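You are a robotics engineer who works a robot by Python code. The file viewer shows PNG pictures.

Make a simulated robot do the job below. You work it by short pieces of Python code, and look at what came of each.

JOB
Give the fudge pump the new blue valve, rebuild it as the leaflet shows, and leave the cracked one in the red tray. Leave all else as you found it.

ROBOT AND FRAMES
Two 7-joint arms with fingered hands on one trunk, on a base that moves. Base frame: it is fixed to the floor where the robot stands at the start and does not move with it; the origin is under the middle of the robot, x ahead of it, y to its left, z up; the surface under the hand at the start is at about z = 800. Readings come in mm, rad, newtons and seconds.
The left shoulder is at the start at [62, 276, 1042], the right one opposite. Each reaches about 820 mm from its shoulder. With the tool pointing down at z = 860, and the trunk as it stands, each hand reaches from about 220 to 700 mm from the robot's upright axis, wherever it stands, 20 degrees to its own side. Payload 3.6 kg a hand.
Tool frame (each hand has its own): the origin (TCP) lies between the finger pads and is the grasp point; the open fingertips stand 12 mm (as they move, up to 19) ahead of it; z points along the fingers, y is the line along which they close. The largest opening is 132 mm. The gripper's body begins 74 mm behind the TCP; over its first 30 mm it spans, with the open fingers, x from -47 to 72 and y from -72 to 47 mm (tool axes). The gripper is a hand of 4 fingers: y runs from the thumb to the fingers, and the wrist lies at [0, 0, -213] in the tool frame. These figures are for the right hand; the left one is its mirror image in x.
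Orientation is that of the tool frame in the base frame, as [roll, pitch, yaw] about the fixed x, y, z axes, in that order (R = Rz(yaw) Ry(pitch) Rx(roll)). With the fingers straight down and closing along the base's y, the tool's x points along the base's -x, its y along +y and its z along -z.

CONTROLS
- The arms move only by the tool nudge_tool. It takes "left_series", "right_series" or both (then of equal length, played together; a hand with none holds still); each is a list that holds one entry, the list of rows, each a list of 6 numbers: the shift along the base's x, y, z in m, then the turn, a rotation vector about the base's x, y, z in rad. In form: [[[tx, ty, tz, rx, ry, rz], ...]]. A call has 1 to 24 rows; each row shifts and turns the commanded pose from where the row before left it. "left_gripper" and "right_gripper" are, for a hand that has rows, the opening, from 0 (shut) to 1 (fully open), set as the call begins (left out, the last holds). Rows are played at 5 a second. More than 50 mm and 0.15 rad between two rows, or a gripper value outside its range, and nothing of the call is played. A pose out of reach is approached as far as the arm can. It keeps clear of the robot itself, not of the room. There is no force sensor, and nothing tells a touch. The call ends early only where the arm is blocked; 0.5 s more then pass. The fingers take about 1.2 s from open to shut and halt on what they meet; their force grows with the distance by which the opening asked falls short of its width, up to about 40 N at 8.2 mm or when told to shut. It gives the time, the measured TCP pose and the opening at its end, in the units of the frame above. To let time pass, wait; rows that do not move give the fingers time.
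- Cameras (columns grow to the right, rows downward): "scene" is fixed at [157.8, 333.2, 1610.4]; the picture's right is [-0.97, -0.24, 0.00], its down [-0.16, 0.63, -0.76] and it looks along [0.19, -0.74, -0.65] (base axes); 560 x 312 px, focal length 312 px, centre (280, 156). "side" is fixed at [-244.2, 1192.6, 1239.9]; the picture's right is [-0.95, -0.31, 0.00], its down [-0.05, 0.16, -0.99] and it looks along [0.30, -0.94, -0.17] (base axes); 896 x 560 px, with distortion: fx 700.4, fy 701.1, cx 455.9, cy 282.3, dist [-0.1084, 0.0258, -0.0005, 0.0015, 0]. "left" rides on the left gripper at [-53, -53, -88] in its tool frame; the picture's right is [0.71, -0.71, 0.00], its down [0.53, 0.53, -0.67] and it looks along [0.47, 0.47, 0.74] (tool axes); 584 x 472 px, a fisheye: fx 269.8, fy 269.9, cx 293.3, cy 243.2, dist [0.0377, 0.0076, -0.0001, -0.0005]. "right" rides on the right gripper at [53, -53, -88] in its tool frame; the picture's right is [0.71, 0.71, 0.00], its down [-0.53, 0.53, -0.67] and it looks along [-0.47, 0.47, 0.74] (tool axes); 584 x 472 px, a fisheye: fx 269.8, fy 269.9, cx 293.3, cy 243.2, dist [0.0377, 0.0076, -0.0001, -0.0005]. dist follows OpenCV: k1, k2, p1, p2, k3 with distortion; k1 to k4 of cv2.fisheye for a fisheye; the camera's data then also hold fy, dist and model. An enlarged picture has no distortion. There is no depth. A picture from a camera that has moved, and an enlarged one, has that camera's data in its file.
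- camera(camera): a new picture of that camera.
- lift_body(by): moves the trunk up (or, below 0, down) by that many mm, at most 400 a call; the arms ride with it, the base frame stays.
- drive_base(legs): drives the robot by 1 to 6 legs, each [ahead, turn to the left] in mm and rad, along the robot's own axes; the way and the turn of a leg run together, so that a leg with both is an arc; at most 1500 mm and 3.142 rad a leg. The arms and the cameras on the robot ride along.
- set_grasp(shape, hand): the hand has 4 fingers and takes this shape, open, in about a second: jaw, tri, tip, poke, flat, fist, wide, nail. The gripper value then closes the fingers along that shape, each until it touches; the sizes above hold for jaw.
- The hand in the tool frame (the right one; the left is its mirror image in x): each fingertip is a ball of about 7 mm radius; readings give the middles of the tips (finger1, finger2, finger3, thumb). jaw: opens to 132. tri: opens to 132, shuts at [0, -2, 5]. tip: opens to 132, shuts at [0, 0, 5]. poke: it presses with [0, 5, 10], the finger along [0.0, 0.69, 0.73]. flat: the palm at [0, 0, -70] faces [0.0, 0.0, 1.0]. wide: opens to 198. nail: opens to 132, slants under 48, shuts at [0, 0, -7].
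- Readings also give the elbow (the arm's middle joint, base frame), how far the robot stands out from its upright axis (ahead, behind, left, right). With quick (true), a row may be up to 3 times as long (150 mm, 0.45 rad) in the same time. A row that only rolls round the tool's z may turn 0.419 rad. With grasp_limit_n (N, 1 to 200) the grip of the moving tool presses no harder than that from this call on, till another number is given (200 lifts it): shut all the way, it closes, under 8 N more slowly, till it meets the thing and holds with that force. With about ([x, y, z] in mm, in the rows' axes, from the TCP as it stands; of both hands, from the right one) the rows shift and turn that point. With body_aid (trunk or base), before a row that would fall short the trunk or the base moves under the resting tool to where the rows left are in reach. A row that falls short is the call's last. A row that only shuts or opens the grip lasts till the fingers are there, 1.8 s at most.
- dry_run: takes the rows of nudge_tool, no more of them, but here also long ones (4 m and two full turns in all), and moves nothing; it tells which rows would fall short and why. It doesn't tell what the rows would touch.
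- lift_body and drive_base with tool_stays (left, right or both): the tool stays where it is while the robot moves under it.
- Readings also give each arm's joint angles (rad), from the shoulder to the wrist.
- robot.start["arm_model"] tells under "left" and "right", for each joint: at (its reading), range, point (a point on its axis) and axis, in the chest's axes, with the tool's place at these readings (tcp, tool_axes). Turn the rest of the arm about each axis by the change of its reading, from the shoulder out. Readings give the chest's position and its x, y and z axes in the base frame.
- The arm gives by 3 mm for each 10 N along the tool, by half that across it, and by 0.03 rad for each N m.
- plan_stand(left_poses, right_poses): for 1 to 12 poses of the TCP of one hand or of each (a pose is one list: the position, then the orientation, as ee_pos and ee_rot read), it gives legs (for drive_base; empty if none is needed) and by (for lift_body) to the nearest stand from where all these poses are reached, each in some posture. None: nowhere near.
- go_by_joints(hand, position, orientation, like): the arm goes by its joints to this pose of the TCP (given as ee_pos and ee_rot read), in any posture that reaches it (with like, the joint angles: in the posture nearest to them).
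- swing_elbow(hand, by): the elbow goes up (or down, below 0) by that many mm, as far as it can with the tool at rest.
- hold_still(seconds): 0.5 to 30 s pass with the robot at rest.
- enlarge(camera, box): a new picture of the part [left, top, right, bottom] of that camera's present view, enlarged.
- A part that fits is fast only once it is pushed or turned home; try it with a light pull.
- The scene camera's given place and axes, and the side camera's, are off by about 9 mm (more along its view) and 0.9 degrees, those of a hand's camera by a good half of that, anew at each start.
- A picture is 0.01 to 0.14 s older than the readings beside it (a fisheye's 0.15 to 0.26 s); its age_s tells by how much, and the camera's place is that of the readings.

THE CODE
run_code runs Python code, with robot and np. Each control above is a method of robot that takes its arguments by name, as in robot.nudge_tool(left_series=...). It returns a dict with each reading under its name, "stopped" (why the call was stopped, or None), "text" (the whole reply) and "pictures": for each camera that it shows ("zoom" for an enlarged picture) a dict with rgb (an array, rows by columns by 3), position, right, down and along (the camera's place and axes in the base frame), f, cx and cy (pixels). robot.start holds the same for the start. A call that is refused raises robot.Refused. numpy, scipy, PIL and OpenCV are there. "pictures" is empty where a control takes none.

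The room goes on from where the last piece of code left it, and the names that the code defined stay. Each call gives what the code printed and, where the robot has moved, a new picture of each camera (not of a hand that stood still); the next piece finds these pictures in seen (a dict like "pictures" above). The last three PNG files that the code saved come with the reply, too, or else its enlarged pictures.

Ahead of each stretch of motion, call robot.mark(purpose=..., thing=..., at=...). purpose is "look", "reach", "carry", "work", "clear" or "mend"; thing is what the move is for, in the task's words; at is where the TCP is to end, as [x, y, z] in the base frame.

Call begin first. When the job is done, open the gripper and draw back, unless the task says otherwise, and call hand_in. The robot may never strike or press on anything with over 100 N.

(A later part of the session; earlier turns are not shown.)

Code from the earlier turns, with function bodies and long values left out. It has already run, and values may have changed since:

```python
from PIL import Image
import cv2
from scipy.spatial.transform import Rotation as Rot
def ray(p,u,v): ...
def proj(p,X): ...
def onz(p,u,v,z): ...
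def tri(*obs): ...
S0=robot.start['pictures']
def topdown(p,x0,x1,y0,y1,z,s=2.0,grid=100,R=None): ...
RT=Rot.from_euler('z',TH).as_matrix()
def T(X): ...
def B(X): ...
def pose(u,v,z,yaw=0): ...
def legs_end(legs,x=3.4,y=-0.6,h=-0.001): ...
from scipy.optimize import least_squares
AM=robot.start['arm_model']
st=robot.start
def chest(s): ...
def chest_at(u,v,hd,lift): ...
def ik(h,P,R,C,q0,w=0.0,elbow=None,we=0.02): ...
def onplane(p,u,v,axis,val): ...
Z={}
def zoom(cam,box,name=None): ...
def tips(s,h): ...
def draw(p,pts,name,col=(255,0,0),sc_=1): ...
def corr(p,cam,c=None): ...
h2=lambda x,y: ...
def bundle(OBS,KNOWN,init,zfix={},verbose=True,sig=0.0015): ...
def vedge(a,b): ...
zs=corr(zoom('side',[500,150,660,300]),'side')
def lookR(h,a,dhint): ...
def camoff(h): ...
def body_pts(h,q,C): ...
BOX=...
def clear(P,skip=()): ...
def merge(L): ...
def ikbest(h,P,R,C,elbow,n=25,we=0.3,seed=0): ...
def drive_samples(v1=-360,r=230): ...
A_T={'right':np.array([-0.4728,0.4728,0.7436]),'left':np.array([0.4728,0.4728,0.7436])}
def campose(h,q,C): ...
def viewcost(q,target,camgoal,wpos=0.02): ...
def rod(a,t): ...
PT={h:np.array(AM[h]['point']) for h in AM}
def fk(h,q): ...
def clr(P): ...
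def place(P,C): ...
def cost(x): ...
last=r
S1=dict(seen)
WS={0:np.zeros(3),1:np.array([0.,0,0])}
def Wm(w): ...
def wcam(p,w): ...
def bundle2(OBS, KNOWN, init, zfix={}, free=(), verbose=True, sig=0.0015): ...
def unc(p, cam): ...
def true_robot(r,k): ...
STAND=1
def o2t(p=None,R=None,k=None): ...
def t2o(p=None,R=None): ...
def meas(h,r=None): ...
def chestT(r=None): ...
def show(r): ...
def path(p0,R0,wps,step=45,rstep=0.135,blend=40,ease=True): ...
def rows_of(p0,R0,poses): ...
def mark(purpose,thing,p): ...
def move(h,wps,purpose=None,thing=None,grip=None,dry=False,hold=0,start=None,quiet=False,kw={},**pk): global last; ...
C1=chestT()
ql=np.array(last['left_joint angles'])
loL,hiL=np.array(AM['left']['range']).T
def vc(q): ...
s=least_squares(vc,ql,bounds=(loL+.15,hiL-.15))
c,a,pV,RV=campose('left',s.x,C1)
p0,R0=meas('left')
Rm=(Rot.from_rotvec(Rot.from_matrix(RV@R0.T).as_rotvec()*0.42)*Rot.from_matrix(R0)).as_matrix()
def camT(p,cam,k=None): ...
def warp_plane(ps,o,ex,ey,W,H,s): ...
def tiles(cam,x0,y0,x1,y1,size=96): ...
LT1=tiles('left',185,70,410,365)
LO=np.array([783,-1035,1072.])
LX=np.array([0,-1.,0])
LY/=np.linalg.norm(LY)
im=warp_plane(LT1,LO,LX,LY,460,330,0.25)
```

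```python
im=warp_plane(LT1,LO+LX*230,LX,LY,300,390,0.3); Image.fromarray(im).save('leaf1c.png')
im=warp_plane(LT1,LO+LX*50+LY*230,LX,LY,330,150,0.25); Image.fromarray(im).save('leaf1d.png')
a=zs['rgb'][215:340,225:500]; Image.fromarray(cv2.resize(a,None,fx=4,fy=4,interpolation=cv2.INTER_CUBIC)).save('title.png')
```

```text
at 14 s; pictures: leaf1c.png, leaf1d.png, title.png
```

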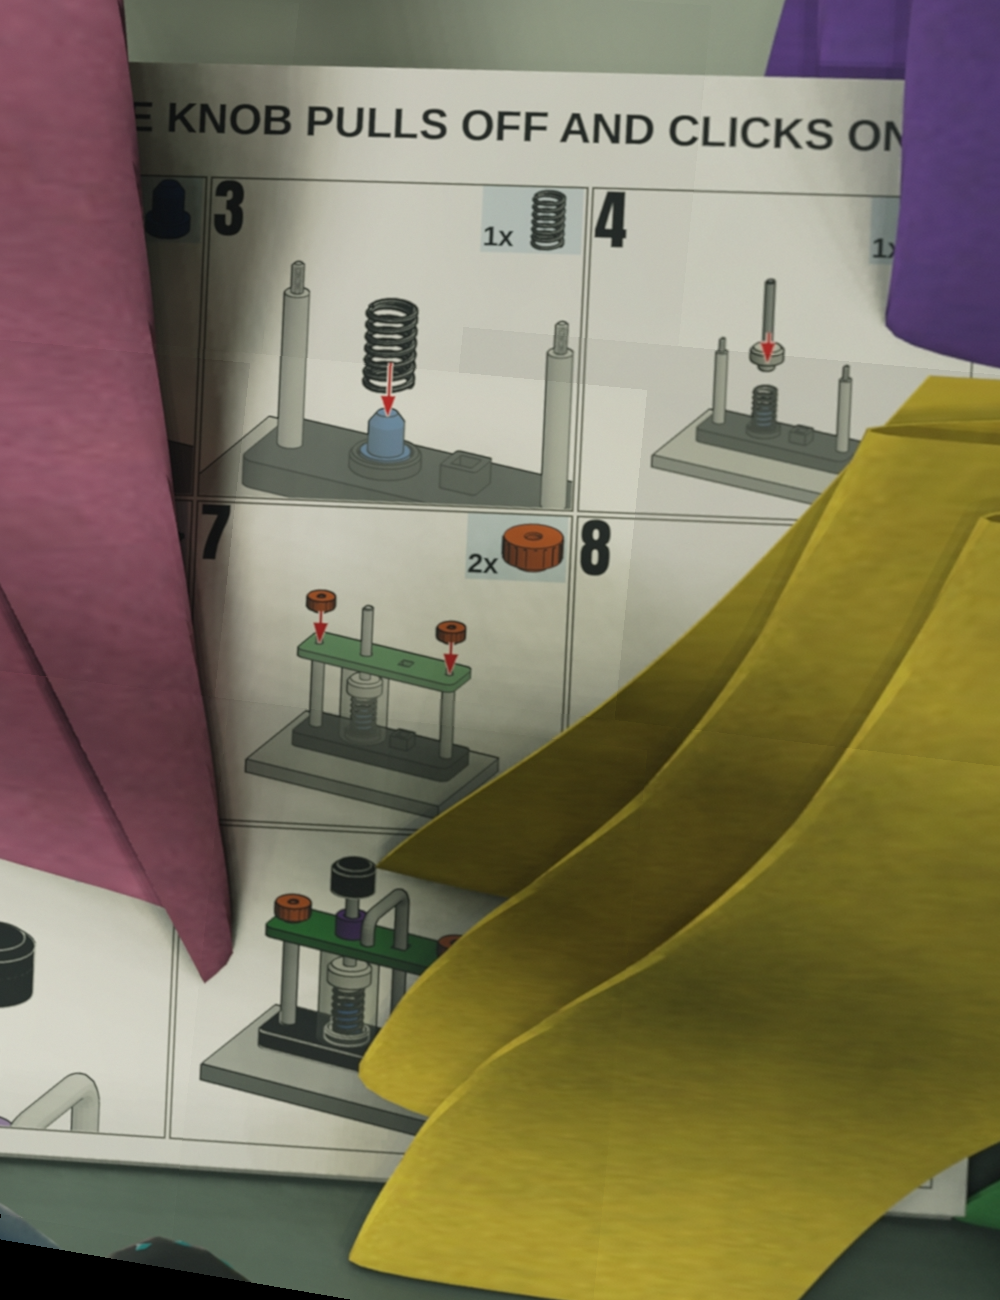

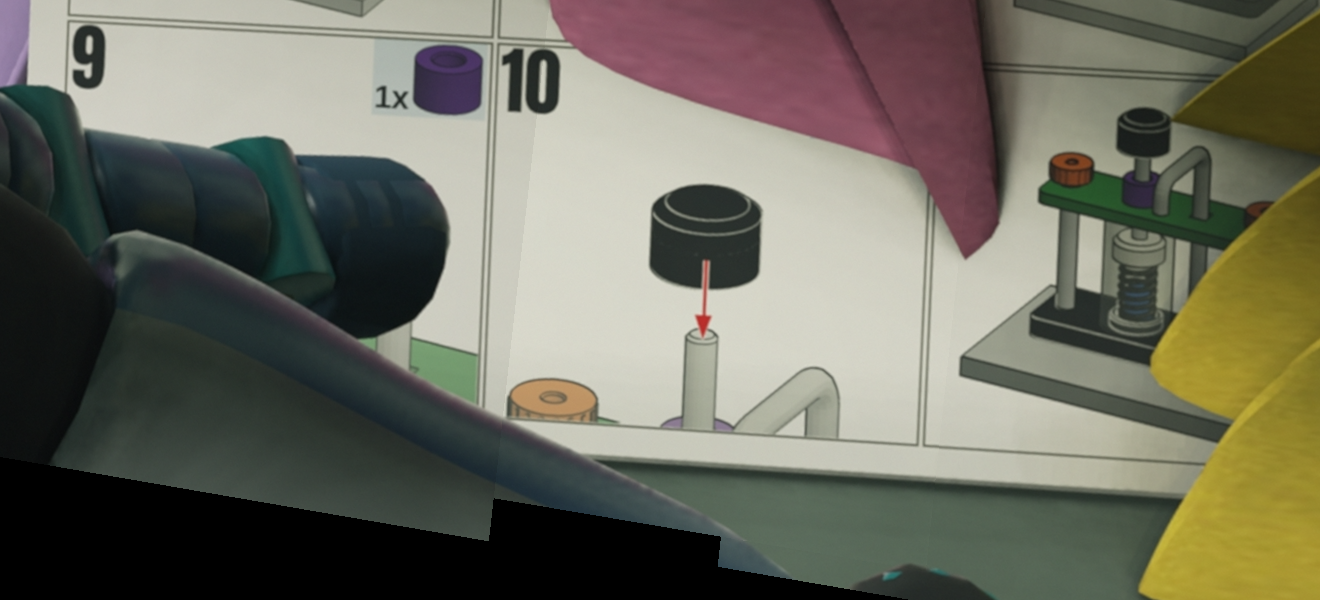

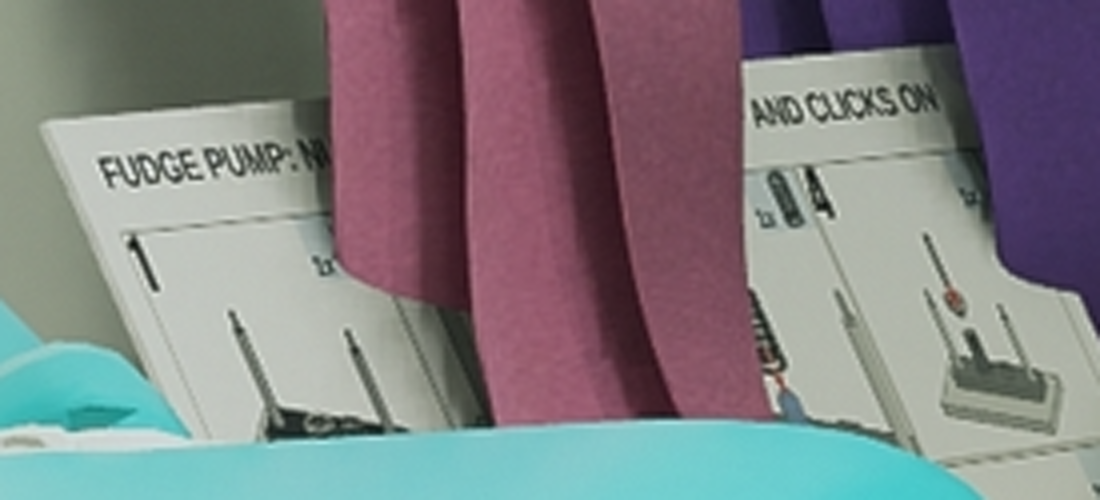

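```python
def Rdown(bear,h='left'):
    """tool straight down, hand camera on the side 'bear' (deg, table frame)"""
    R=np.diag([-1.,1,-1]); c=R@camoff(h); b0=np.arctan2(c[1],c[0])
    return Rot.from_euler('z',np.radians(bear)-b0).as_matrix()@R
C1=chestT(); ql=np.array(last['left_joint angles']); qr=np.array(last['right_joint angles'])
(ru,rv),rh=true_robot(last,1); Rr=Rot.from_euler('z',np.radians(rh)).as_matrix()
def rob(x,y,z): return Rr@np.array([x,y,z],float)+[ru,rv,0]
# chest in robot frame
cRr=Rr.T@C1[1]; cpr=Rr.T@(C1[0]-[ru,rv,0]); print(cpr,cRr)
def chest_at(u,v,hd,dz=0):
    Rz=Rot.from_euler('z',np.radians(hd)).as_matrix(); return np.array([u,v,dz])+Rz@cpr,Rz@cRr
CF=chest_at(220,-570,0)
for nm,P in dict(knob=[767,-293,960],nutR=[767,-381,923],valve=[767,-293,845],hi=[767,-293,1070],new=[627,51,820],red=[650,-80,830],park=[500,-60,815],green=[550,-270,815]).items():
    for b in (180,):
        o=ikbest('left',np.array(P,float),Rdown(b),CF,np.array([450,-80,1220.]),n=10,we=0.1)
        print(nm,[ (x[0].round(2),x[2][3].round()) for x in o[:2]])
PL=rob(400,300,1120); RL=Rr@Rdown(180)
o=ikbest('left',PL,RL,C1,rob(200,530,1230),n=14,we=0.1)
for q,e,pts_ in o[:3]:
    tr=np.array([campose('left',ql+t*(q-ql),C1)[2] for t in np.linspace(0,1,11)])
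    print(q,pts_[3].round(),np.min([clr(body_pts('left',ql+t*(q-ql),C1)) for t in np.linspace(0,1,21)],0).round()); print(tr.round())
```

```text
[   5.69     0.145 1183.1  ] [[ 1.    -0.001  0.019]
 [ 0.001  1.    -0.   ]
 [-0.019  0.     1.   ]]
knob [(array([ 1.42,  0.93, -1.37,  1.36,  1.64, -1.44, -0.07]), array([ 532., -128., 1209.])), (array([ 1.75,  0.9 , -1.96,  1.36, -1.12,  1.13,  2.98]), array([ 536., -158., 1284.]))]
nutR [(array([ 1.44,  0.72, -1.43,  1.29,  1.61, -1.38,  0.07]), array([ 560., -187., 1190.])), (array([ 1.9 ,  0.57, -2.29,  1.28, -0.78,  0.9 ,  2.98]), array([ 562., -258., 1299.]))]
valve [(array([ 1.35,  0.82, -1.6 ,  1.24,  1.66, -1.16, -0.11]), array([ 542., -150., 1170.])), (array([ 1.54,  0.78, -1.97,  1.24, -1.21,  0.97,  2.98]), array([ 554., -173., 1213.]))]
hi [(array([ 1.49,  0.94, -1.13,  1.33,  1.63, -1.73, -0.08]), array([ 531., -132., 1236.])), (array([ 1.83,  0.98, -1.74,  1.33, -1.14,  1.42,  2.98]), array([ 519., -147., 1314.]))]
new [(array([ 1.52,  1.29, -2.55,  1.21,  2.54, -0.68, -1.19]), array([ 449.,  -42., 1241.])), (array([ 1.52,  1.29, -2.55,  1.21, -0.6 ,  0.68,  1.95]), array([ 449.,  -42., 1241.]))]
red [(array([ 1.53,  1.31, -2.23,  1.56,  1.92, -0.74, -0.48]), array([ 451.,  -45., 1250.])), (array([ 1.53,  1.31, -2.23,  1.56, -1.22,  0.73,  2.66]), array([ 451.,  -45., 1250.]))]
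park [(array([ 1.65,  1.62, -2.55,  1.99,  1.47, -0.55, -0.21]), array([ 360.,   -3., 1275.])), (array([ 1.65,  1.62, -2.55,  1.99, -1.67,  0.55,  2.93]), array([ 360.,   -3., 1275.]))]
green [(array([ 1.39,  1.19, -1.98,  2.16, -1.94,  0.9 , -2.57]), array([ 476.,  -62., 1215.])), (array([ 1.39,  1.19, -1.98,  2.16,  1.2 , -0.9 ,  0.57]), array([ 477.,  -62., 1215.]))]
[ 1.341  1.281 -0.835  1.97  -1.315  1.856 -2.89 ] [ 628. -675. 1245.] [134. 479. 318. 173. 152.  68. 174. 102. 288. 104. 101.]
[[  460. -1235.  1084.]
 [  456. -1213.  1059.]
 [  447. -1187.  1043.]
 [  435. -1157.  1036.]
 [  422. -1123.  1037.]
 [  410. -1085.  1045.]
 [  400. -1042.  1058.]
 [  395.  -996.  1074.]
 [  394.  -947.  1091.]
 [  398.  -895.  1107.]
 [  408.  -841.  1120.]]
[ 1.341  1.28  -0.835  1.97   1.827 -1.857  0.251] [ 628. -675. 1245.] [ 23. 384. 318. 193. 152.  73. 174. 102. 288. 104.  98.]
[[  460. -1235.  1084.]
 [  367. -1239.  1052.]
 [  286. -1229.  1090.]
 [  254. -1217.  1170.]
 [  277. -1210.  1247.]
 [  333. -1204.  1285.]
 [  389. -1189.  1271.]
 [  418. -1151.  1222.]
 [  418. -1078.  1165.]
 [  406.  -969.  1126.]
 [  408.  -841.  1120.]]
[ 2.59   1.167 -2.54   1.963 -0.803  1.095  2.982] [ 544. -613. 1447.] [114. 457. 322. 194. 236.  73.   6.  88. 323. 104. 103.]
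[[  460. -1235.  1084.]
 [  433. -1231.  1119.]
 [  414. -1216.  1144.]
 [  402. -1192.  1158.]
 [  399. -1161.  1164.]
 [  401. -1123.  1164.]
 [  407. -1077.  1158.]
 [  414. -1025.  1149.]
 [  418.  -968.  1139.]
 [  416.  -906.  1128.]
 [  408.  -841.  1120.]]
at 14 s; pictures: none, as the robot has not moved
```

```python
def jpath(h,qa,qb,C,n=21):
    ts=np.linspace(0,1,n); tr=np.array([campose(h,qa+t*(qb-qa),C)[2] for t in ts])
    a,b=tr[0],tr[-1]; d=(b-a)/np.linalg.norm(b-a); s=np.clip((tr-a)@d,0,np.linalg.norm(b-a))
    dev=np.linalg.norm(tr-a-s[:,None]*d,axis=1).max(); sink=min(a[2],b[2])-tr[:,2].min()
    return np.min([clr(body_pts(h,qa+t*(qb-qa),C)) for t in ts],0),dev,sink,tr
out=[]
for x,y,z in ((430,420,1080),(470,330,1080),(500,300,1060),(400,450,1060),(450,400,1040),(520,250,1060),(480,380,1060)):
    for ez in (1150,1220,1300):
        P=rob(x,y,z); q,e,pts_=ik('left',P,RL,C1,np.array([1.4,1.1,-1.3,1.4,1.7,-1.5,0.]),elbow=rob(250,520,ez),we=0.2); q,e,pts_=ik('left',P,RL,C1,q)
        c,dev,sink,tr=jpath('left',ql,q,C1); print((x,y,z,ez),q.round(2),round(e,1),'clr',c.min().round(),list(BOX)[c.argmin()],'fr',c[0].round(),'dev',dev.round(),'sink',sink.round())
```

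```text
(430, 420, 1080, 1150) [ 0.91  1.29 -0.43  1.77  1.57 -1.99 -0.16] 0.0 clr -12.0 pink fr 78.0 dev 156.0 sink 45.0
(430, 420, 1080, 1220) [ 0.97  1.36 -0.56  1.77  1.63 -1.9  -0.16] 0.0 clr -12.0 pink fr 87.0 dev 147.0 sink 43.0
(430, 420, 1080, 1300) [ 1.65  1.56 -1.51  1.79  1.87 -1.52 -0.23] 0.0 clr -12.0 pink fr 103.0 dev 184.0 sink 16.0
(470, 330, 1080, 1150) [ 1.14  1.08 -0.63  1.7   1.52 -1.99  0.02] 0.0 clr 29.0 fridge fr 29.0 dev 214.0 sink 37.0
(470, 330, 1080, 1220) [ 1.29  1.19 -0.9   1.7   1.66 -1.81  0.01] 0.0 clr 44.0 fridge fr 44.0 dev 205.0 sink 32.0
(470, 330, 1080, 1300) [ 1.67  1.3  -1.46  1.71  1.86 -1.54 -0.04] 0.0 clr 50.0 fridge fr 50.0 dev 214.0 sink 18.0
(500, 300, 1060, 1150) [ 1.19  0.97 -0.73  1.58  1.46 -1.93  0.01] 0.0 clr 19.0 fridge fr 19.0 dev 221.0 sink 16.0
(500, 300, 1060, 1220) [ 1.38  1.09 -1.06  1.59  1.65 -1.72  0.01] 0.0 clr 35.0 fridge fr 35.0 dev 213.0 sink 10.0
(500, 300, 1060, 1300) [ 1.68  1.16 -1.53  1.6   1.86 -1.48 -0.03] 0.0 clr 35.0 fridge fr 35.0 dev 218.0 sink 1.0
(400, 450, 1060, 1150) [ 0.68  1.34 -0.24  1.85  1.55 -1.98 -0.22] 0.0 clr -12.0 pink fr 89.0 dev 142.0 sink 37.0
(400, 450, 1060, 1220) [ 0.74  1.44 -0.39  1.85  1.63 -1.86 -0.22] 0.0 clr -12.0 leaf fr 105.0 dev 142.0 sink 35.0
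(400, 450, 1060, 1300) [ 1.86  1.67 -1.84  1.88  1.88 -1.4  -0.31] 0.0 clr -12.0 pink fr 121.0 dev 184.0 sink 0.0
(450, 400, 1040, 1150) [ 0.86  1.15 -0.42  1.74  1.43 -1.98 -0.15] 0.0 clr -12.0 leaf fr 58.0 dev 173.0 sink 10.0
(450, 400, 1040, 1220) [ 1.11  1.37 -0.87  1.75  1.64 -1.7  -0.14] 0.0 clr -12.0 leaf fr 84.0 dev 147.0 sink 2.0
(450, 400, 1040, 1300) [ 1.74  1.46 -1.74  1.77  1.87 -1.36 -0.21] 0.0 clr 6.0 leaf fr 87.0 dev 168.0 sink 0.0
(520, 250, 1060, 1150) [ 1.31  0.86 -0.84  1.48  1.47 -1.89  0.05] 0.0 clr 2.0 fridge fr 2.0 dev 238.0 sink 12.0
(520, 250, 1060, 1220) [ 1.47  0.96 -1.13  1.49  1.65 -1.7   0.06] 0.0 clr 11.0 fridge fr 11.0 dev 232.0 sink 8.0
(520, 250, 1060, 1300) [ 1.7   1.01 -1.51  1.49  1.85 -1.49  0.02] 0.0 clr 11.0 fridge fr 11.0 dev 236.0 sink 1.0
(480, 380, 1060, 1150) [ 1.03  1.1  -0.54  1.62  1.43 -1.99 -0.16] 0.0 clr -3.0 leaf fr 52.0 dev 183.0 sink 21.0
(480, 380, 1060, 1220) [ 1.23  1.26 -0.91  1.63  1.63 -1.76 -0.15] 0.0 clr 4.0 leaf fr 73.0 dev 167.0 sink 15.0
(480, 380, 1060, 1300) [ 1.68  1.35 -1.59  1.64  1.87 -1.46 -0.2 ] 0.0 clr 11.0 leaf fr 78.0 dev 182.0 sink 0.0
at 14 s; pictures: none, as the robot has not moved
```

```python
def cost(x):
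    qv,qe=x[:7],x[7:]; r=[]
    for a,b in ((ql,qv),(qv,qe)):
        c,dev,sink,tr=jpath('left',a,b,C1,9); r+=list(np.maximum(0,np.array([95,95,95,95,95,66,95,95,95,95,95])-c)*0.1)+[max(0,dev-140)*0.05,max(0,sink-25)*0.05]+list(0.5*(b-a))
    c,a,p,R=campose('left',qe,C1); r+=list(0.02*(p-rob(400,300,1100)))+list(20*Rot.from_matrix(R@RL.T).as_rotvec())
    return np.array(r)
qe0=np.array([1.6,1.4,-1.3,1.95,1.85,-1.6,0.1])
s=least_squares(cost,np.r_[(ql+qe0)/2+[0,.2,0,.2,0,0,0],qe0],bounds=(np.tile(loL+.15,2),np.tile(hiL-.15,2)),max_nfev=30)
qv,qe=s.x[:7],s.x[7:]
for a,b in ((ql,qv),(qv,qe)):
    c,dev,sink,tr=jpath('left',a,b,C1); print(b.round(2),c.round(),dev.round(),sink.round()); print(tr[::4].round())
print(campose('left',qe,C1)[3][:,2])
# right arm: spout grasp and watch poses at the final stand
def Rtool(z,camdir,h):
    z=np.array(z,float); z/=np.linalg.norm(z); c=np.array(camdir,float); c-=z*(c@z); c/=np.linalg.norm(c)
    ct=camoff(h).copy(); ct[2]=0; ct/=np.linalg.norm(ct); zt=np.array([0,0,1.])
    return np.stack([c,np.cross(z,c),z],1)@np.stack([ct,np.cross(zt,ct),zt],1).T
for phi in (35,45):
  zz=[0,np.sin(np.radians(phi)),-np.cos(np.radians(phi))]
  for nm,cd in dict(front=[-1,0,0],under=[0,-1,-1]).items():
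    for zt in (963,1065):
        o=ikbest('right',np.array([740,-337,zt],float),Rtool(zz,cd,'right'),CF,np.array([560,-800,1100.]),n=8,we=0.1)
        print(phi,nm,zt,[(x[0].round(2),x[2][3].round()) for x in o[:2]])
```

```text
[ 1.56  1.12 -1.22  1.3  -0.3  -0.39 -0.16] [ 93. 454. 322. 191. 197.  73. 171. 122. 314. 104.  92.] 126.0 13.0
[[  460. -1235.  1084.]
 [  396. -1242.  1075.]
 [  340. -1236.  1132.]
 [  327. -1222.  1230.]
 [  365. -1202.  1326.]
 [  435. -1177.  1386.]]
[ 1.38  1.31 -0.97  1.99  1.81 -1.75  0.23] [203. 542. 318. 259. 150. 109. 171.  95. 289.  93. 242.] 88.0 0.0
[[  435. -1177.  1386.]
 [  463. -1167.  1350.]
 [  471. -1140.  1276.]
 [  452. -1078.  1190.]
 [  423.  -976.  1122.]
 [  407.  -846.  1095.]]
[ 0.    -0.001 -1.   ]
35 front 963 []
35 front 1065 []
35 under 963 []
35 under 1065 []
45 front 963 [(array([ 1.66, -0.38,  2.3 ,  0.07, -1.27, -1.02, -0.45]), array([ 521., -674., 1150.])), (array([ 1.55, -0.22, -1.1 ,  0.31, -1.2 ,  0.95,  2.92]), array([ 522., -674., 1152.]))]
45 front 1065 [(array([ 1.86, -0.05, -1.69,  0.52, -0.45,  0.89,  2.98]), array([ 537., -693., 1236.])), (array([ 2.  , -0.12, -2.26,  0.51, -2.84, -0.88, -0.38]), array([ 523., -674., 1257.]))]
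45 under 963 [(array([ 1.66, -0.38,  2.28,  0.07,  1.89,  1.03,  1.12]), array([ 521., -674., 1150.])), (array([ 1.53, -0.23, -0.97,  0.31, -1.34,  0.97,  1.35]), array([ 521., -674., 1149.]))]
45 under 1065 [(array([ 1.6 , -0.16, -0.66,  0.51, -1.67,  1.16,  1.58]), array([ 536., -690., 1181.])), (array([ 1.59, -0.16, -0.66,  0.51,  1.47, -1.16, -1.56]), array([ 536., -690., 1181.]))]
at 14 s; pictures: none, as the robot has not moved
```

```python
def zdir(al,phi):
    al,phi=np.radians([al,phi]); return np.array([np.sin(al),np.cos(al)*np.sin(phi),-np.cos(al)*np.cos(phi)])
zS=zdir(20,45); RS=Rtool(zS,np.cross([1,0,0],zS)*-1,'right'); print('cam off',RS@camoff('right'),'look',RS@A_T['right'])
PR1=rob(430,-20,1050); RR1=Rr@RS
o=ikbest('right',PR1,RR1,C1,rob(190,-310,960),n=12,we=0.2)
for q,e,pts_ in o[:3]:
    c,dev,sink,tr=jpath('right',qr,q,C1); print(q.round(2),Rr.T@(pts_[3]-[ru,rv,0]),c.round(),dev.round(),sink.round())
CF=chest_at(235,-555,0)
for zt in (963,1065):
    o2=ikbest('right',np.array([740,-337,zt],float),RS,CF,np.array([560,-750,1100.]),n=8,we=0.1); print([(x[0].round(2),x[2][3].round()) for x in o2[:2]])
lc=camT(S1['left'],'left'); sd1=camT(S1['side'],'side'); sc1=camT(S1['scene'],'scene'); rc1=camT(S1['right'],'right')
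print('low shelf corner',tri((lc,321,183),(sd1,477,497)))
print('button',tri((lc,368,100),(sd1,640,545),(rc1,390,88)))
Image.fromarray(cv2.resize(S1['left']['rgb'][40:330,180:460],None,fx=3,fy=3,interpolation=cv2.INTER_CUBIC)).save('a.png')
zoom('side',[400,380,700,560]);
Image.fromarray(zoom('side',[400,380,700,560])['rgb']).save('b.png')
```

```text
cam off [ -30.098 -111.473    5.473] look [ 0.254  0.967 -0.021]
[ 0.68  0.14 -0.29  2.13 -2.35  1.76  1.96] [ 247.929 -289.899  956.189] [129. 101. 425. 439. 696. 488. 626. 661. 699. 526. 574.] 40.0 12.0
[ 0.68  0.14 -0.29  2.13  0.79 -1.76 -1.18] [ 247.965 -289.88   956.221] [ 29. 123. 425. 439. 696. 479. 531. 620. 699. 513. 573.] 298.0 0.0
[ 2.    0.92 -1.98  2.16 -2.39  0.29 -2.98] [ 296.223 -394.899 1351.36 ] [ 64.  60. 468. 439. 694. 480. 618. 660. 699. 517. 574.] 78.0 0.0
[(array([ 1.3 ,  0.03, -1.11,  1.16,  0.95, -0.81, -0.83]), array([ 564., -749., 1098.])), (array([ 1.3 ,  0.03, -1.11,  1.16, -2.19,  0.81,  2.31]), array([ 564., -749., 1098.]))]
[(array([ 1.33, -0.04, -0.76,  1.22, -2.28,  1.13,  2.2 ]), array([ 562., -731., 1110.])), (array([ 1.33, -0.04, -0.76,  1.22,  0.87, -1.13, -0.94]), array([ 562., -731., 1110.]))]
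low shelf corner (array([ 440.61 , -467.475,  278.517]), array([49.801, 49.801]))
button (array([  48.783, -615.527,  239.693]), array([3.903, 0.903, 3.922]))
at 14 s; pictures: a.png, b.png
```

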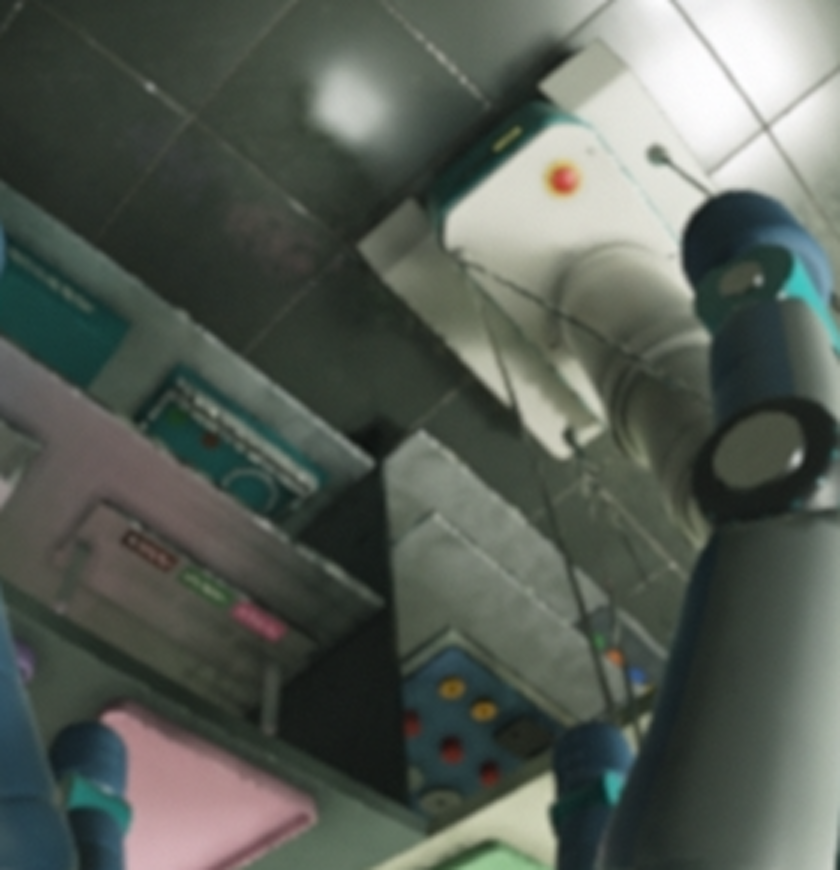

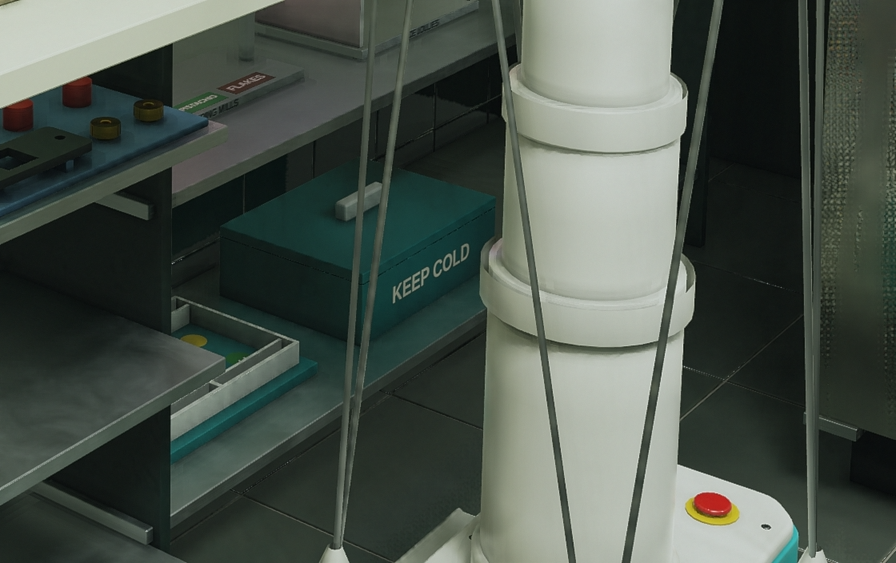

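```python
zb=camT(zoom('side',[400,380,700,560]),'side')
a3=lambda x,y:(180+(x+.5)/3-.5,40+(y+.5)/3-.5)
print('mid',tri((lc,*a3(436,514)),(zb,225,358)),'top',tri((lc,*a3(451,630)),(zb,227,125)))
print('low',[onz(lc,*a3(420,431),z).round() for z in (60,100,140)])
print('unit bottom board',[onz(lc,*a3(375,463),z).round() for z in (60,100,140)],[onz(lc,*a3(0,183),z).round() for z in (100,)])
print('unit foot',onz(lc,*a3(378,440),0),'unit top',onz(lc,*a3(425,828),793),onz(lc,*a3(0,582),793))
print('unit panel edge from side',[onplane(corr(Z_,'side'),171,400,1,v) for Z_ in [zoom('side',[400,380,700,560])] for v in (-390,-400)])
for n,uv in dict(FL=(358,245),FR=(598,40),BL=(562,460),deckF=(480,140)).items(): print(n,[Rr.T@(onz(lc,*a3(*uv),z)-[ru,rv,0]) for z in (60,130)])
def stand_score(u,v,h):
    C=chest_at(u,v,h); sl=C[0]+C[1]@PT['left'][1]; sr=C[0]+C[1]@PT['right'][1]
    L=[np.linalg.norm(np.array(p)+[0,0,213]-sl) for p in ([767,-244,923],[767,-381,923],[767,-293,835],[767,-293,1070],[627,51,820])]
    Rr_=[np.linalg.norm(np.array([740,-337,z])-213*zdir(al,phi)-sr) for al,phi in((20,45),(30,50)) for z in (963,)]
    Rz=Rot.from_euler('z',np.radians(h)).as_matrix()[:2,:2]
    print((u,v,h),np.round(L),np.round(Rr_),'FL',(Rz@[250,230]+[u,v]).round(),'FR',(Rz@[250,-230]+[u,v]).round())
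for s_ in ((180,-555,0),(180,-540,-5),(200,-560,10),(240,-640,0),(250,-650,5),(230,-600,-10),(200,-580,15),(170,-520,0)): stand_score(*s_)
```

```text
mid (array([ 454.029, -409.459,  320.77 ]), array([1.721, 1.721])) top (array([ 458.315, -413.754,  551.031]), array([1.376, 1.376]))
low [array([ 466., -395.,   60.]), array([ 454., -414.,  100.]), array([ 441., -433.,  140.])]
unit bottom board [array([ 561., -402.,   60.]), array([ 545., -421.,  100.]), array([ 529., -440.,  140.])] [array([  578., -1133.,   100.])]
unit foot [ 548.209 -403.71     0.   ] unit top [ 518.15  -420.976  793.   ] [ 527.792 -874.187  793.   ]
unit panel edge from side [array([ 503.095, -390.   ,  266.674]), array([ 511.92 , -400.   ,  259.601])]
FL [array([246.811, 213.526,  60.   ]), array([262.694, 200.541, 130.   ])]
FR [array([ 239.308, -231.37 ,   60.   ]), array([ 255.643, -217.523,  130.   ])]
BL [array([-258.568,  224.99 ,   60.   ]), array([-212.204,  211.314,  130.   ])]
deckF [array([239.816, -15.552,  60.   ]), array([256.12 , -14.721, 130.   ])]
(180, -555, 0) [548. 556. 565. 548. 548.] [575. 554.] FL [ 430. -325.] FR [ 430. -785.]
(180, -540, -5) [524. 535. 542. 525. 525.] [587. 565.] FL [ 449. -333.] FR [ 409. -791.]
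(200, -560, 10) [576. 584. 592. 576. 570.] [520. 501.] FL [ 406. -290.] FR [ 486. -743.]
(240, -640, 0) [502. 488. 512. 493. 565.] [591. 574.] FL [ 490. -410.] FR [ 490. -870.]
(250, -650, 5) [517. 501. 527. 508. 579.] [573. 558.] FL [ 479. -399.] FR [ 519. -857.]
(230, -600, -10) [460. 453. 474. 454. 522.] [605. 586.] FL [ 516. -417.] FR [ 436. -870.]
(200, -580, 15) [602. 604. 616. 600. 601.] [511. 494.] FL [ 382. -293.] FR [ 501. -737.]
(170, -520, 0) [557. 573. 576. 560. 535.] [562. 540.] FL [ 420. -290.] FR [ 420. -750.]
at 14 s; pictures: 061_zoom.png, 062_zoom.png
```

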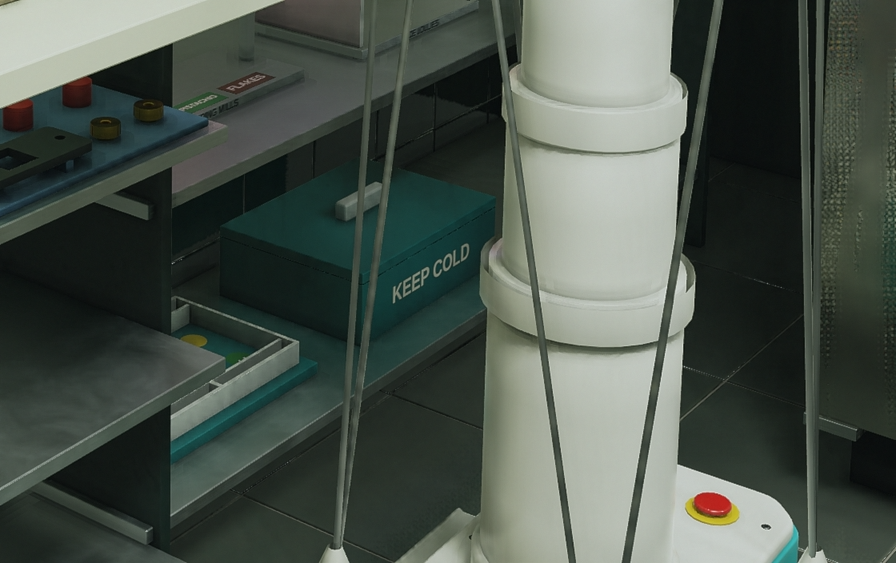

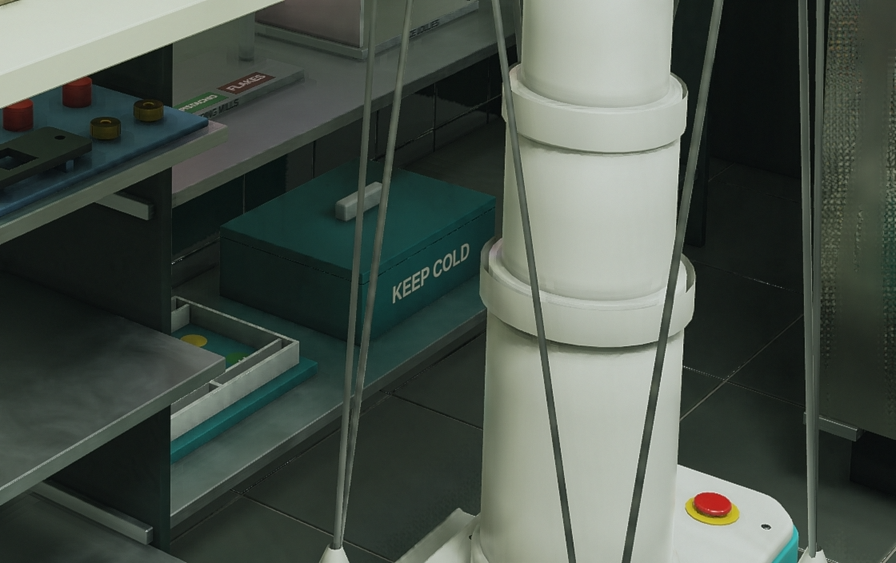

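```python
def goj(h,q,purpose,thing,C=None,P=None,R=None):
    global last
    C=C or chestT()
    if P is None: _,_,P,R=campose(h,q,C)
    if purpose: mark(purpose,thing,P)
    po,Ro=t2o(P,R)
    last=robot.go_by_joints(hand=h,position=[float(x) for x in po],orientation=[float(x) for x in Rot.from_matrix(Ro).as_euler('xyz')],like=[float(x) for x in q])
    print(h,'wanted q',np.round(q,2),'got',last[h+'_joint angles'],'err',(meas(h)[0]-P).round(1),'stopped',last['stopped'],'t',last['time'])
    return last
qR1=o[0][0].copy()
Pe=campose('left',qe,C1)[2]
mark('reach','knob of the fudge pump',Pe)
goj('left',qv,None,None)
if not last['stopped'] and np.abs(np.array(last['left_joint angles'])-qv).max()<0.5:
    goj('left',qe,None,None,P=Pe,R=RL)
show(last)
```

```text
left wanted q [ 1.56  1.12 -1.22  1.3  -0.3  -0.39 -0.16] got [1.62, 1.14, -1.326, 1.312, -0.351, -0.405, -0.047] err [-0.6  0.6  0. ] stopped None t 17.8
left wanted q [ 1.38  1.31 -0.97  1.99  1.81 -1.75  0.23] got [1.403, 1.316, -0.981, 1.988, 1.824, -1.747, 0.232] err [-1.2 -1.  -0. ] stopped None t 21.3
left TCP [ 405.5 -847.2 1095.3] z [ 0.    -0.005 -1.   ] open 132.1 q [1.403, 1.316, -0.981, 1.988, 1.824, -1.747, 0.232] elbow [ 630. -672. 1252.]
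right TCP [-221.7 -803.3 1107.7] z [ 0.003  0.003 -1.   ] open 132.1 q [1.183, 1.428, -0.677, 2.126, -1.257, 1.85, 2.608] elbow [-445. -642. 1232.]
robot (array([ 104.453, -443.655]), np.float64(-89.5141513290573)) chest z 1178.4 t 21.3 stopped None
at 21 s; pictures: scene, left, side
```

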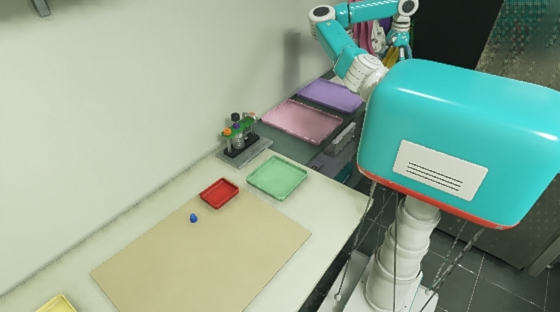

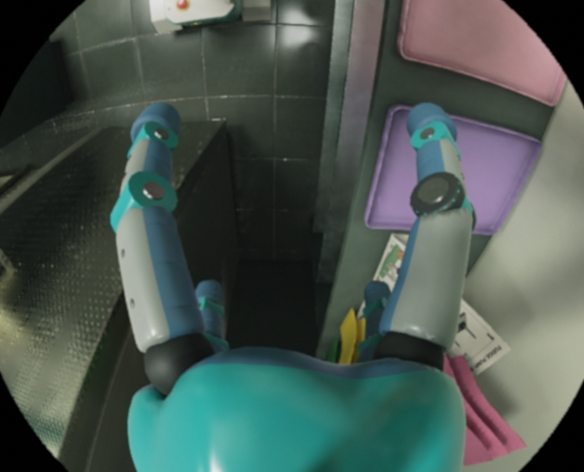

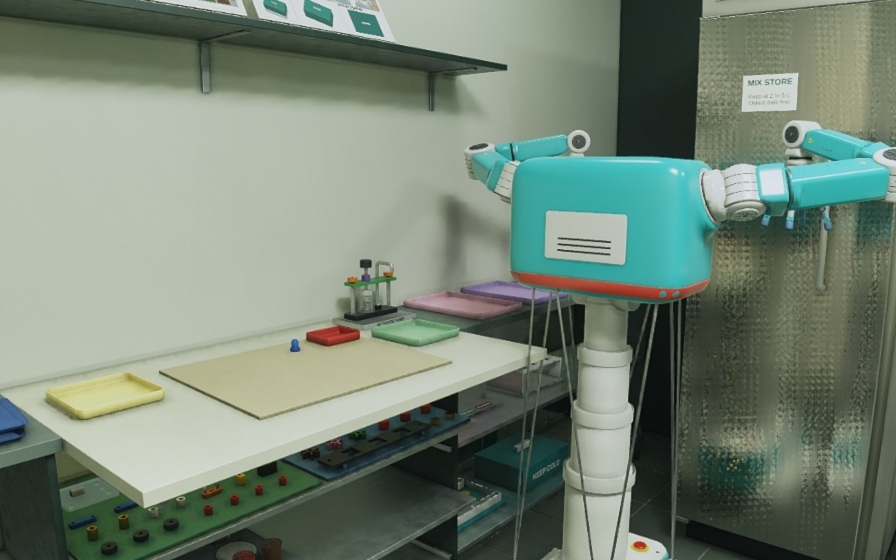

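```python
goj('right',qR1,'reach','spout of the fudge pump',P=rob(420,-20,1050),R=RR1); show(last); print(last['stands out'])
if not last['stopped']:
    mark('reach','fudge pump',np.array([600,-590,1095.]))
    last=robot.drive_base(legs=[[45,0],[0,0.7]]); show(last)
```

```text
right wanted q [ 0.68  0.14 -0.29  2.13 -2.35  1.76  1.96] got [0.993, 0.71, -0.764, 2.194, -2.077, 1.21, 2.419] err [-0.3 -1.5  0.7] stopped None t 24.0
left TCP [ 406.4 -845.7 1095.4] z [-0.    -0.006 -1.   ] open 132.1 q [1.395, 1.318, -0.984, 1.993, 1.819, -1.74, 0.232] elbow [ 630. -671. 1253.]
right TCP [  87.7 -865.3 1050.7] z [ 0.665 -0.34  -0.665] open 132.1 q [0.993, 0.71, -0.764, 2.194, -2.077, 1.21, 2.419] elbow [-319. -745. 1081.]
robot (array([ 104.453, -443.655]), np.float64(-89.5141513290573)) chest z 1180.0 t 24.0 stopped None
[481.0, 254.0, 589.0, 495.0]
left TCP [ 564.  -647.9 1094.2] z [-0.     0.004 -1.   ] open 132.1 q [1.391, 1.323, -0.983, 1.99, 1.824, -1.745, 0.225] elbow [ 639. -373. 1254.]
right TCP [ 316.  -854.1 1048.6] z [ 0.732  0.126 -0.669] open 132.1 q [0.993, 0.707, -0.764, 2.185, -2.066, 1.206, 2.409] elbow [ -79. -994. 1081.]
robot (array([  80.75 , -505.052]), np.float64(-53.07403555873695)) chest z 1180.2 t 28.0 stopped stopped in leg 2: the robot was blocked; the commanded pose is now the measured one
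at 28 s; pictures: scene, right, left, side
```

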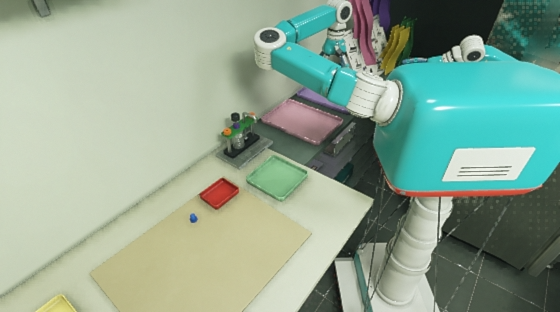

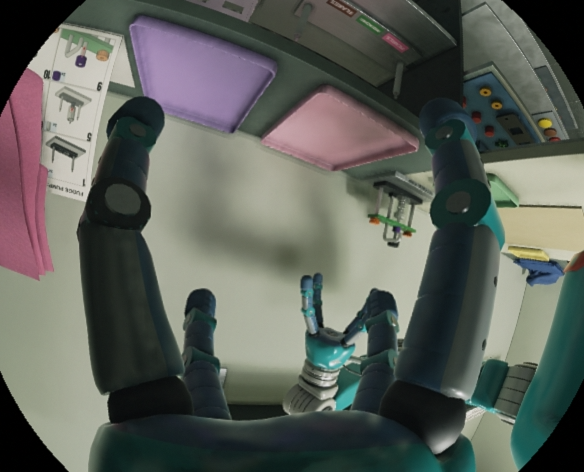

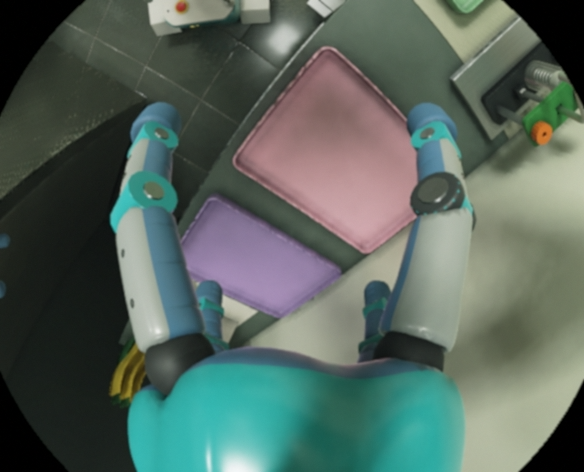

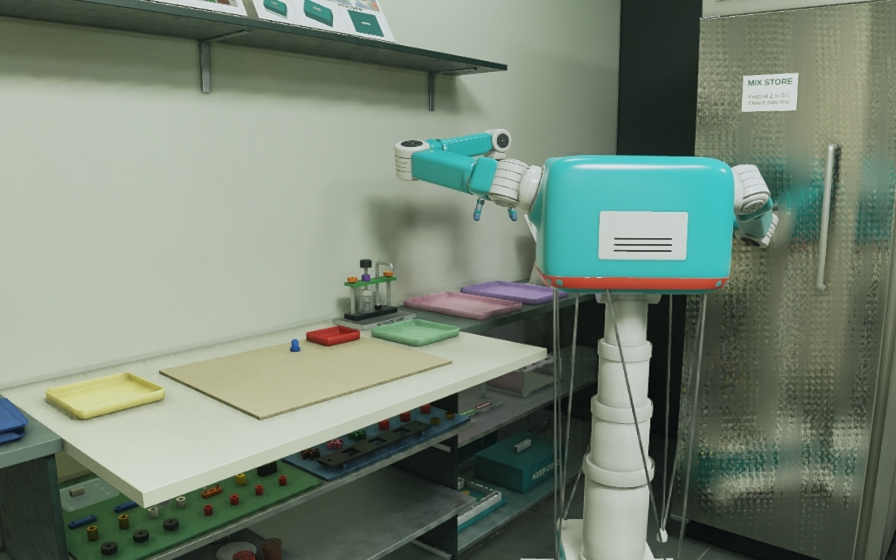

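```python
S3=dict(seen); print(last['text'][:200])
C=chestT(); q=np.array(last['right_joint angles']); P,R=meas('right')
print(dict(zip(BOX,clr(body_pts('right',q,C)).round())),dict(zip(BOX,clr(body_pts('left',np.array(last['left_joint angles']),C)).round())))
for ez in (1050,1020,990,960,940):
    def f(x):
        p,Rr_,pts=fk('right',x); return np.r_[C[0]+C[1]@p-P,300*Rot.from_matrix(C[1]@Rr_@R.T).as_rotvec(),(C[0]+C[1]@pts[3])[2]-ez]
    q=least_squares(f,q).x; print(ez,q.round(2),(C[0]+C[1]@fk('right',q)[2][3]).round(),clr(body_pts('right',q,C))[:2].round())
zoom('side',[690,140,850,300]); zoom('scene',[430,20,560,120]);
Image.fromarray(topdown(wcam(corr(S3['left'],'left'),WS[1]),-200,900,-1400,0,797,1.6,R=RT)).save('tdl8.png')
Image.fromarray(zoom('side',[690,140,850,300])['rgb']).save('a.png')
```

```text
time: 28.0
left_ee_pos: [257.1, -772.7, 1094.2]
left_ee_rot: [-3.138, 0.001, -0.501]
left_opening: 132.1
left_shape: jaw
left_fingertips: [[-73.1, 0.2, 5.1], [-0.6, 72.7, 4.9], [73.0, -0.3, 4.5], [0.0
{'fridge': np.float64(1.0), 'handle': np.float64(43.0), 'table': np.float64(452.0), 'shelf': np.float64(276.0), 'wall': np.float64(467.0), 'leaf': np.float64(276.0), 'top': np.float64(486.0), 'brk': np.float64(493.0), 'pump': np.float64(531.0), 'pink': np.float64(308.0), 'yel': np.float64(441.0)} {'fridge': np.float64(514.0), 'handle': np.float64(754.0), 'table': np.float64(304.0), 'shelf': np.float64(259.0), 'wall': np.float64(141.0), 'leaf': np.float64(317.0), 'top': np.float64(138.0), 'brk': np.float64(96.0), 'pump': np.float64(200.0), 'pink': np.float64(325.0), 'yel': np.float64(561.0)}
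1050 [ 0.92  0.62 -0.67  2.18 -2.1   1.31  2.34] [ -72. -982. 1050.] [15. 54.]
1020 [ 0.84  0.52 -0.57  2.17 -2.14  1.43  2.27] [ -59. -962. 1020.] [35. 72.]
990 [ 0.77  0.39 -0.46  2.17 -2.2   1.56  2.18] [ -41. -934.  990.] [63. 99.]
960 [ 0.7   0.2  -0.34  2.17 -2.31  1.73  2.04] [ -14. -892.  960.] [105. 144.]
940 [ 0.63 -0.05 -0.19  2.16 -2.49  1.92  1.83] [  25. -830.  940.] [124. 209.]
at 28 s; pictures: tdl8.png, a.png
```

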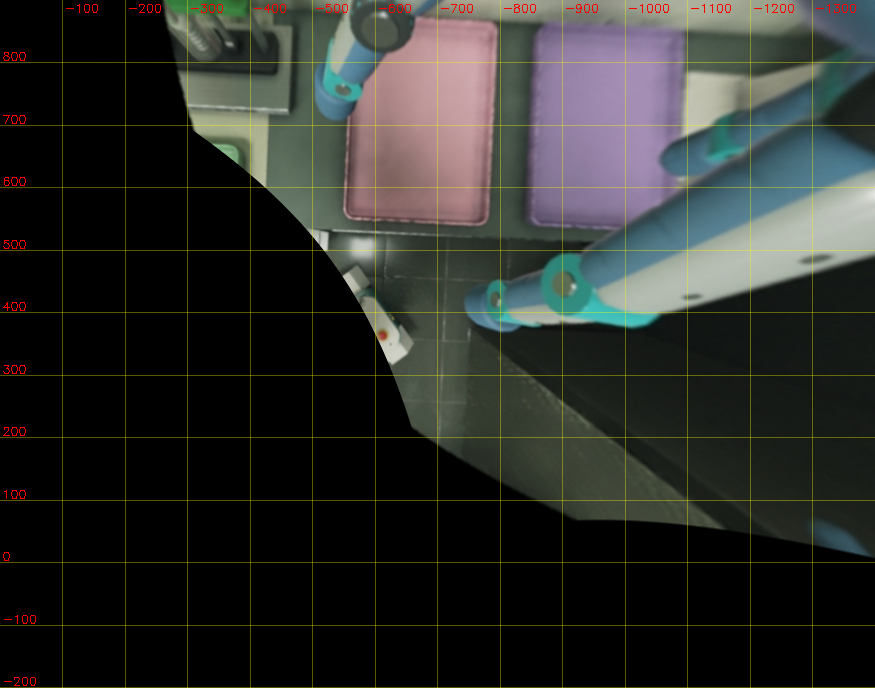

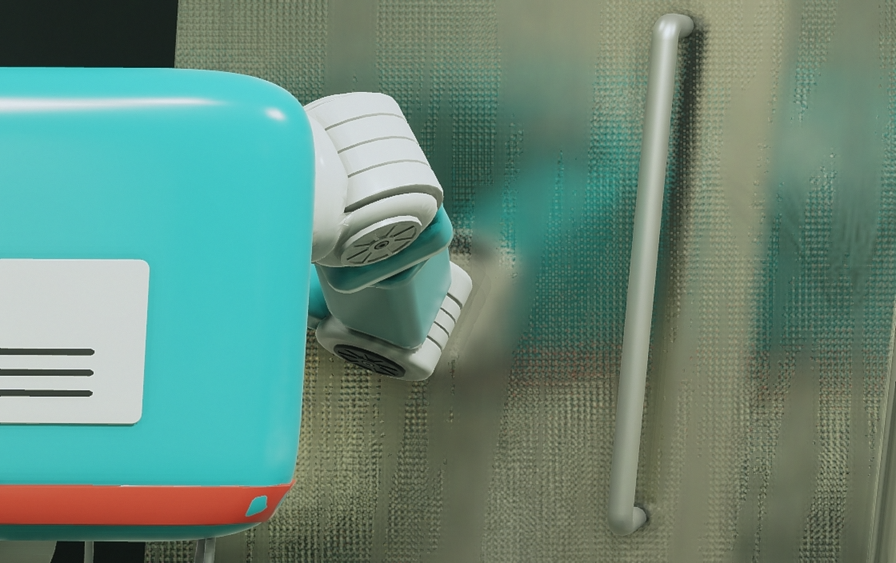

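```python
mark('mend','right elbow off the fridge door',meas('right')[0])
last=robot.swing_elbow(hand='right',by=-125); show(last); print(last['stands out'])
Z['l2']=zoom('left',[440,10,584,160]); Z['r2']=zoom('right',[350,155,440,255]); Z['r3']=zoom('right',[20,10,160,220])
```

```text
left TCP [ 563.9 -648.1 1093.7] z [-0.     0.004 -1.   ] open 132.1 q [1.391, 1.323, -0.983, 1.99, 1.822, -1.745, 0.225] elbow [ 639. -373. 1254.]
right TCP [ 315.8 -854.4 1048.3] z [ 0.733  0.127 -0.668] open 132.1 q [0.688, 0.157, -0.312, 2.166, -2.335, 1.765, 2.009] elbow [ -11. -881.  957.]
robot (array([  80.75 , -505.052]), np.float64(-53.07403555873695)) chest z 1179.9 t 29.6 stopped None
[482.0, 255.0, 590.0, 364.0]
at 30 s; pictures: scene, side, 073_zoom.png, 074_zoom.png, 075_zoom.png
```

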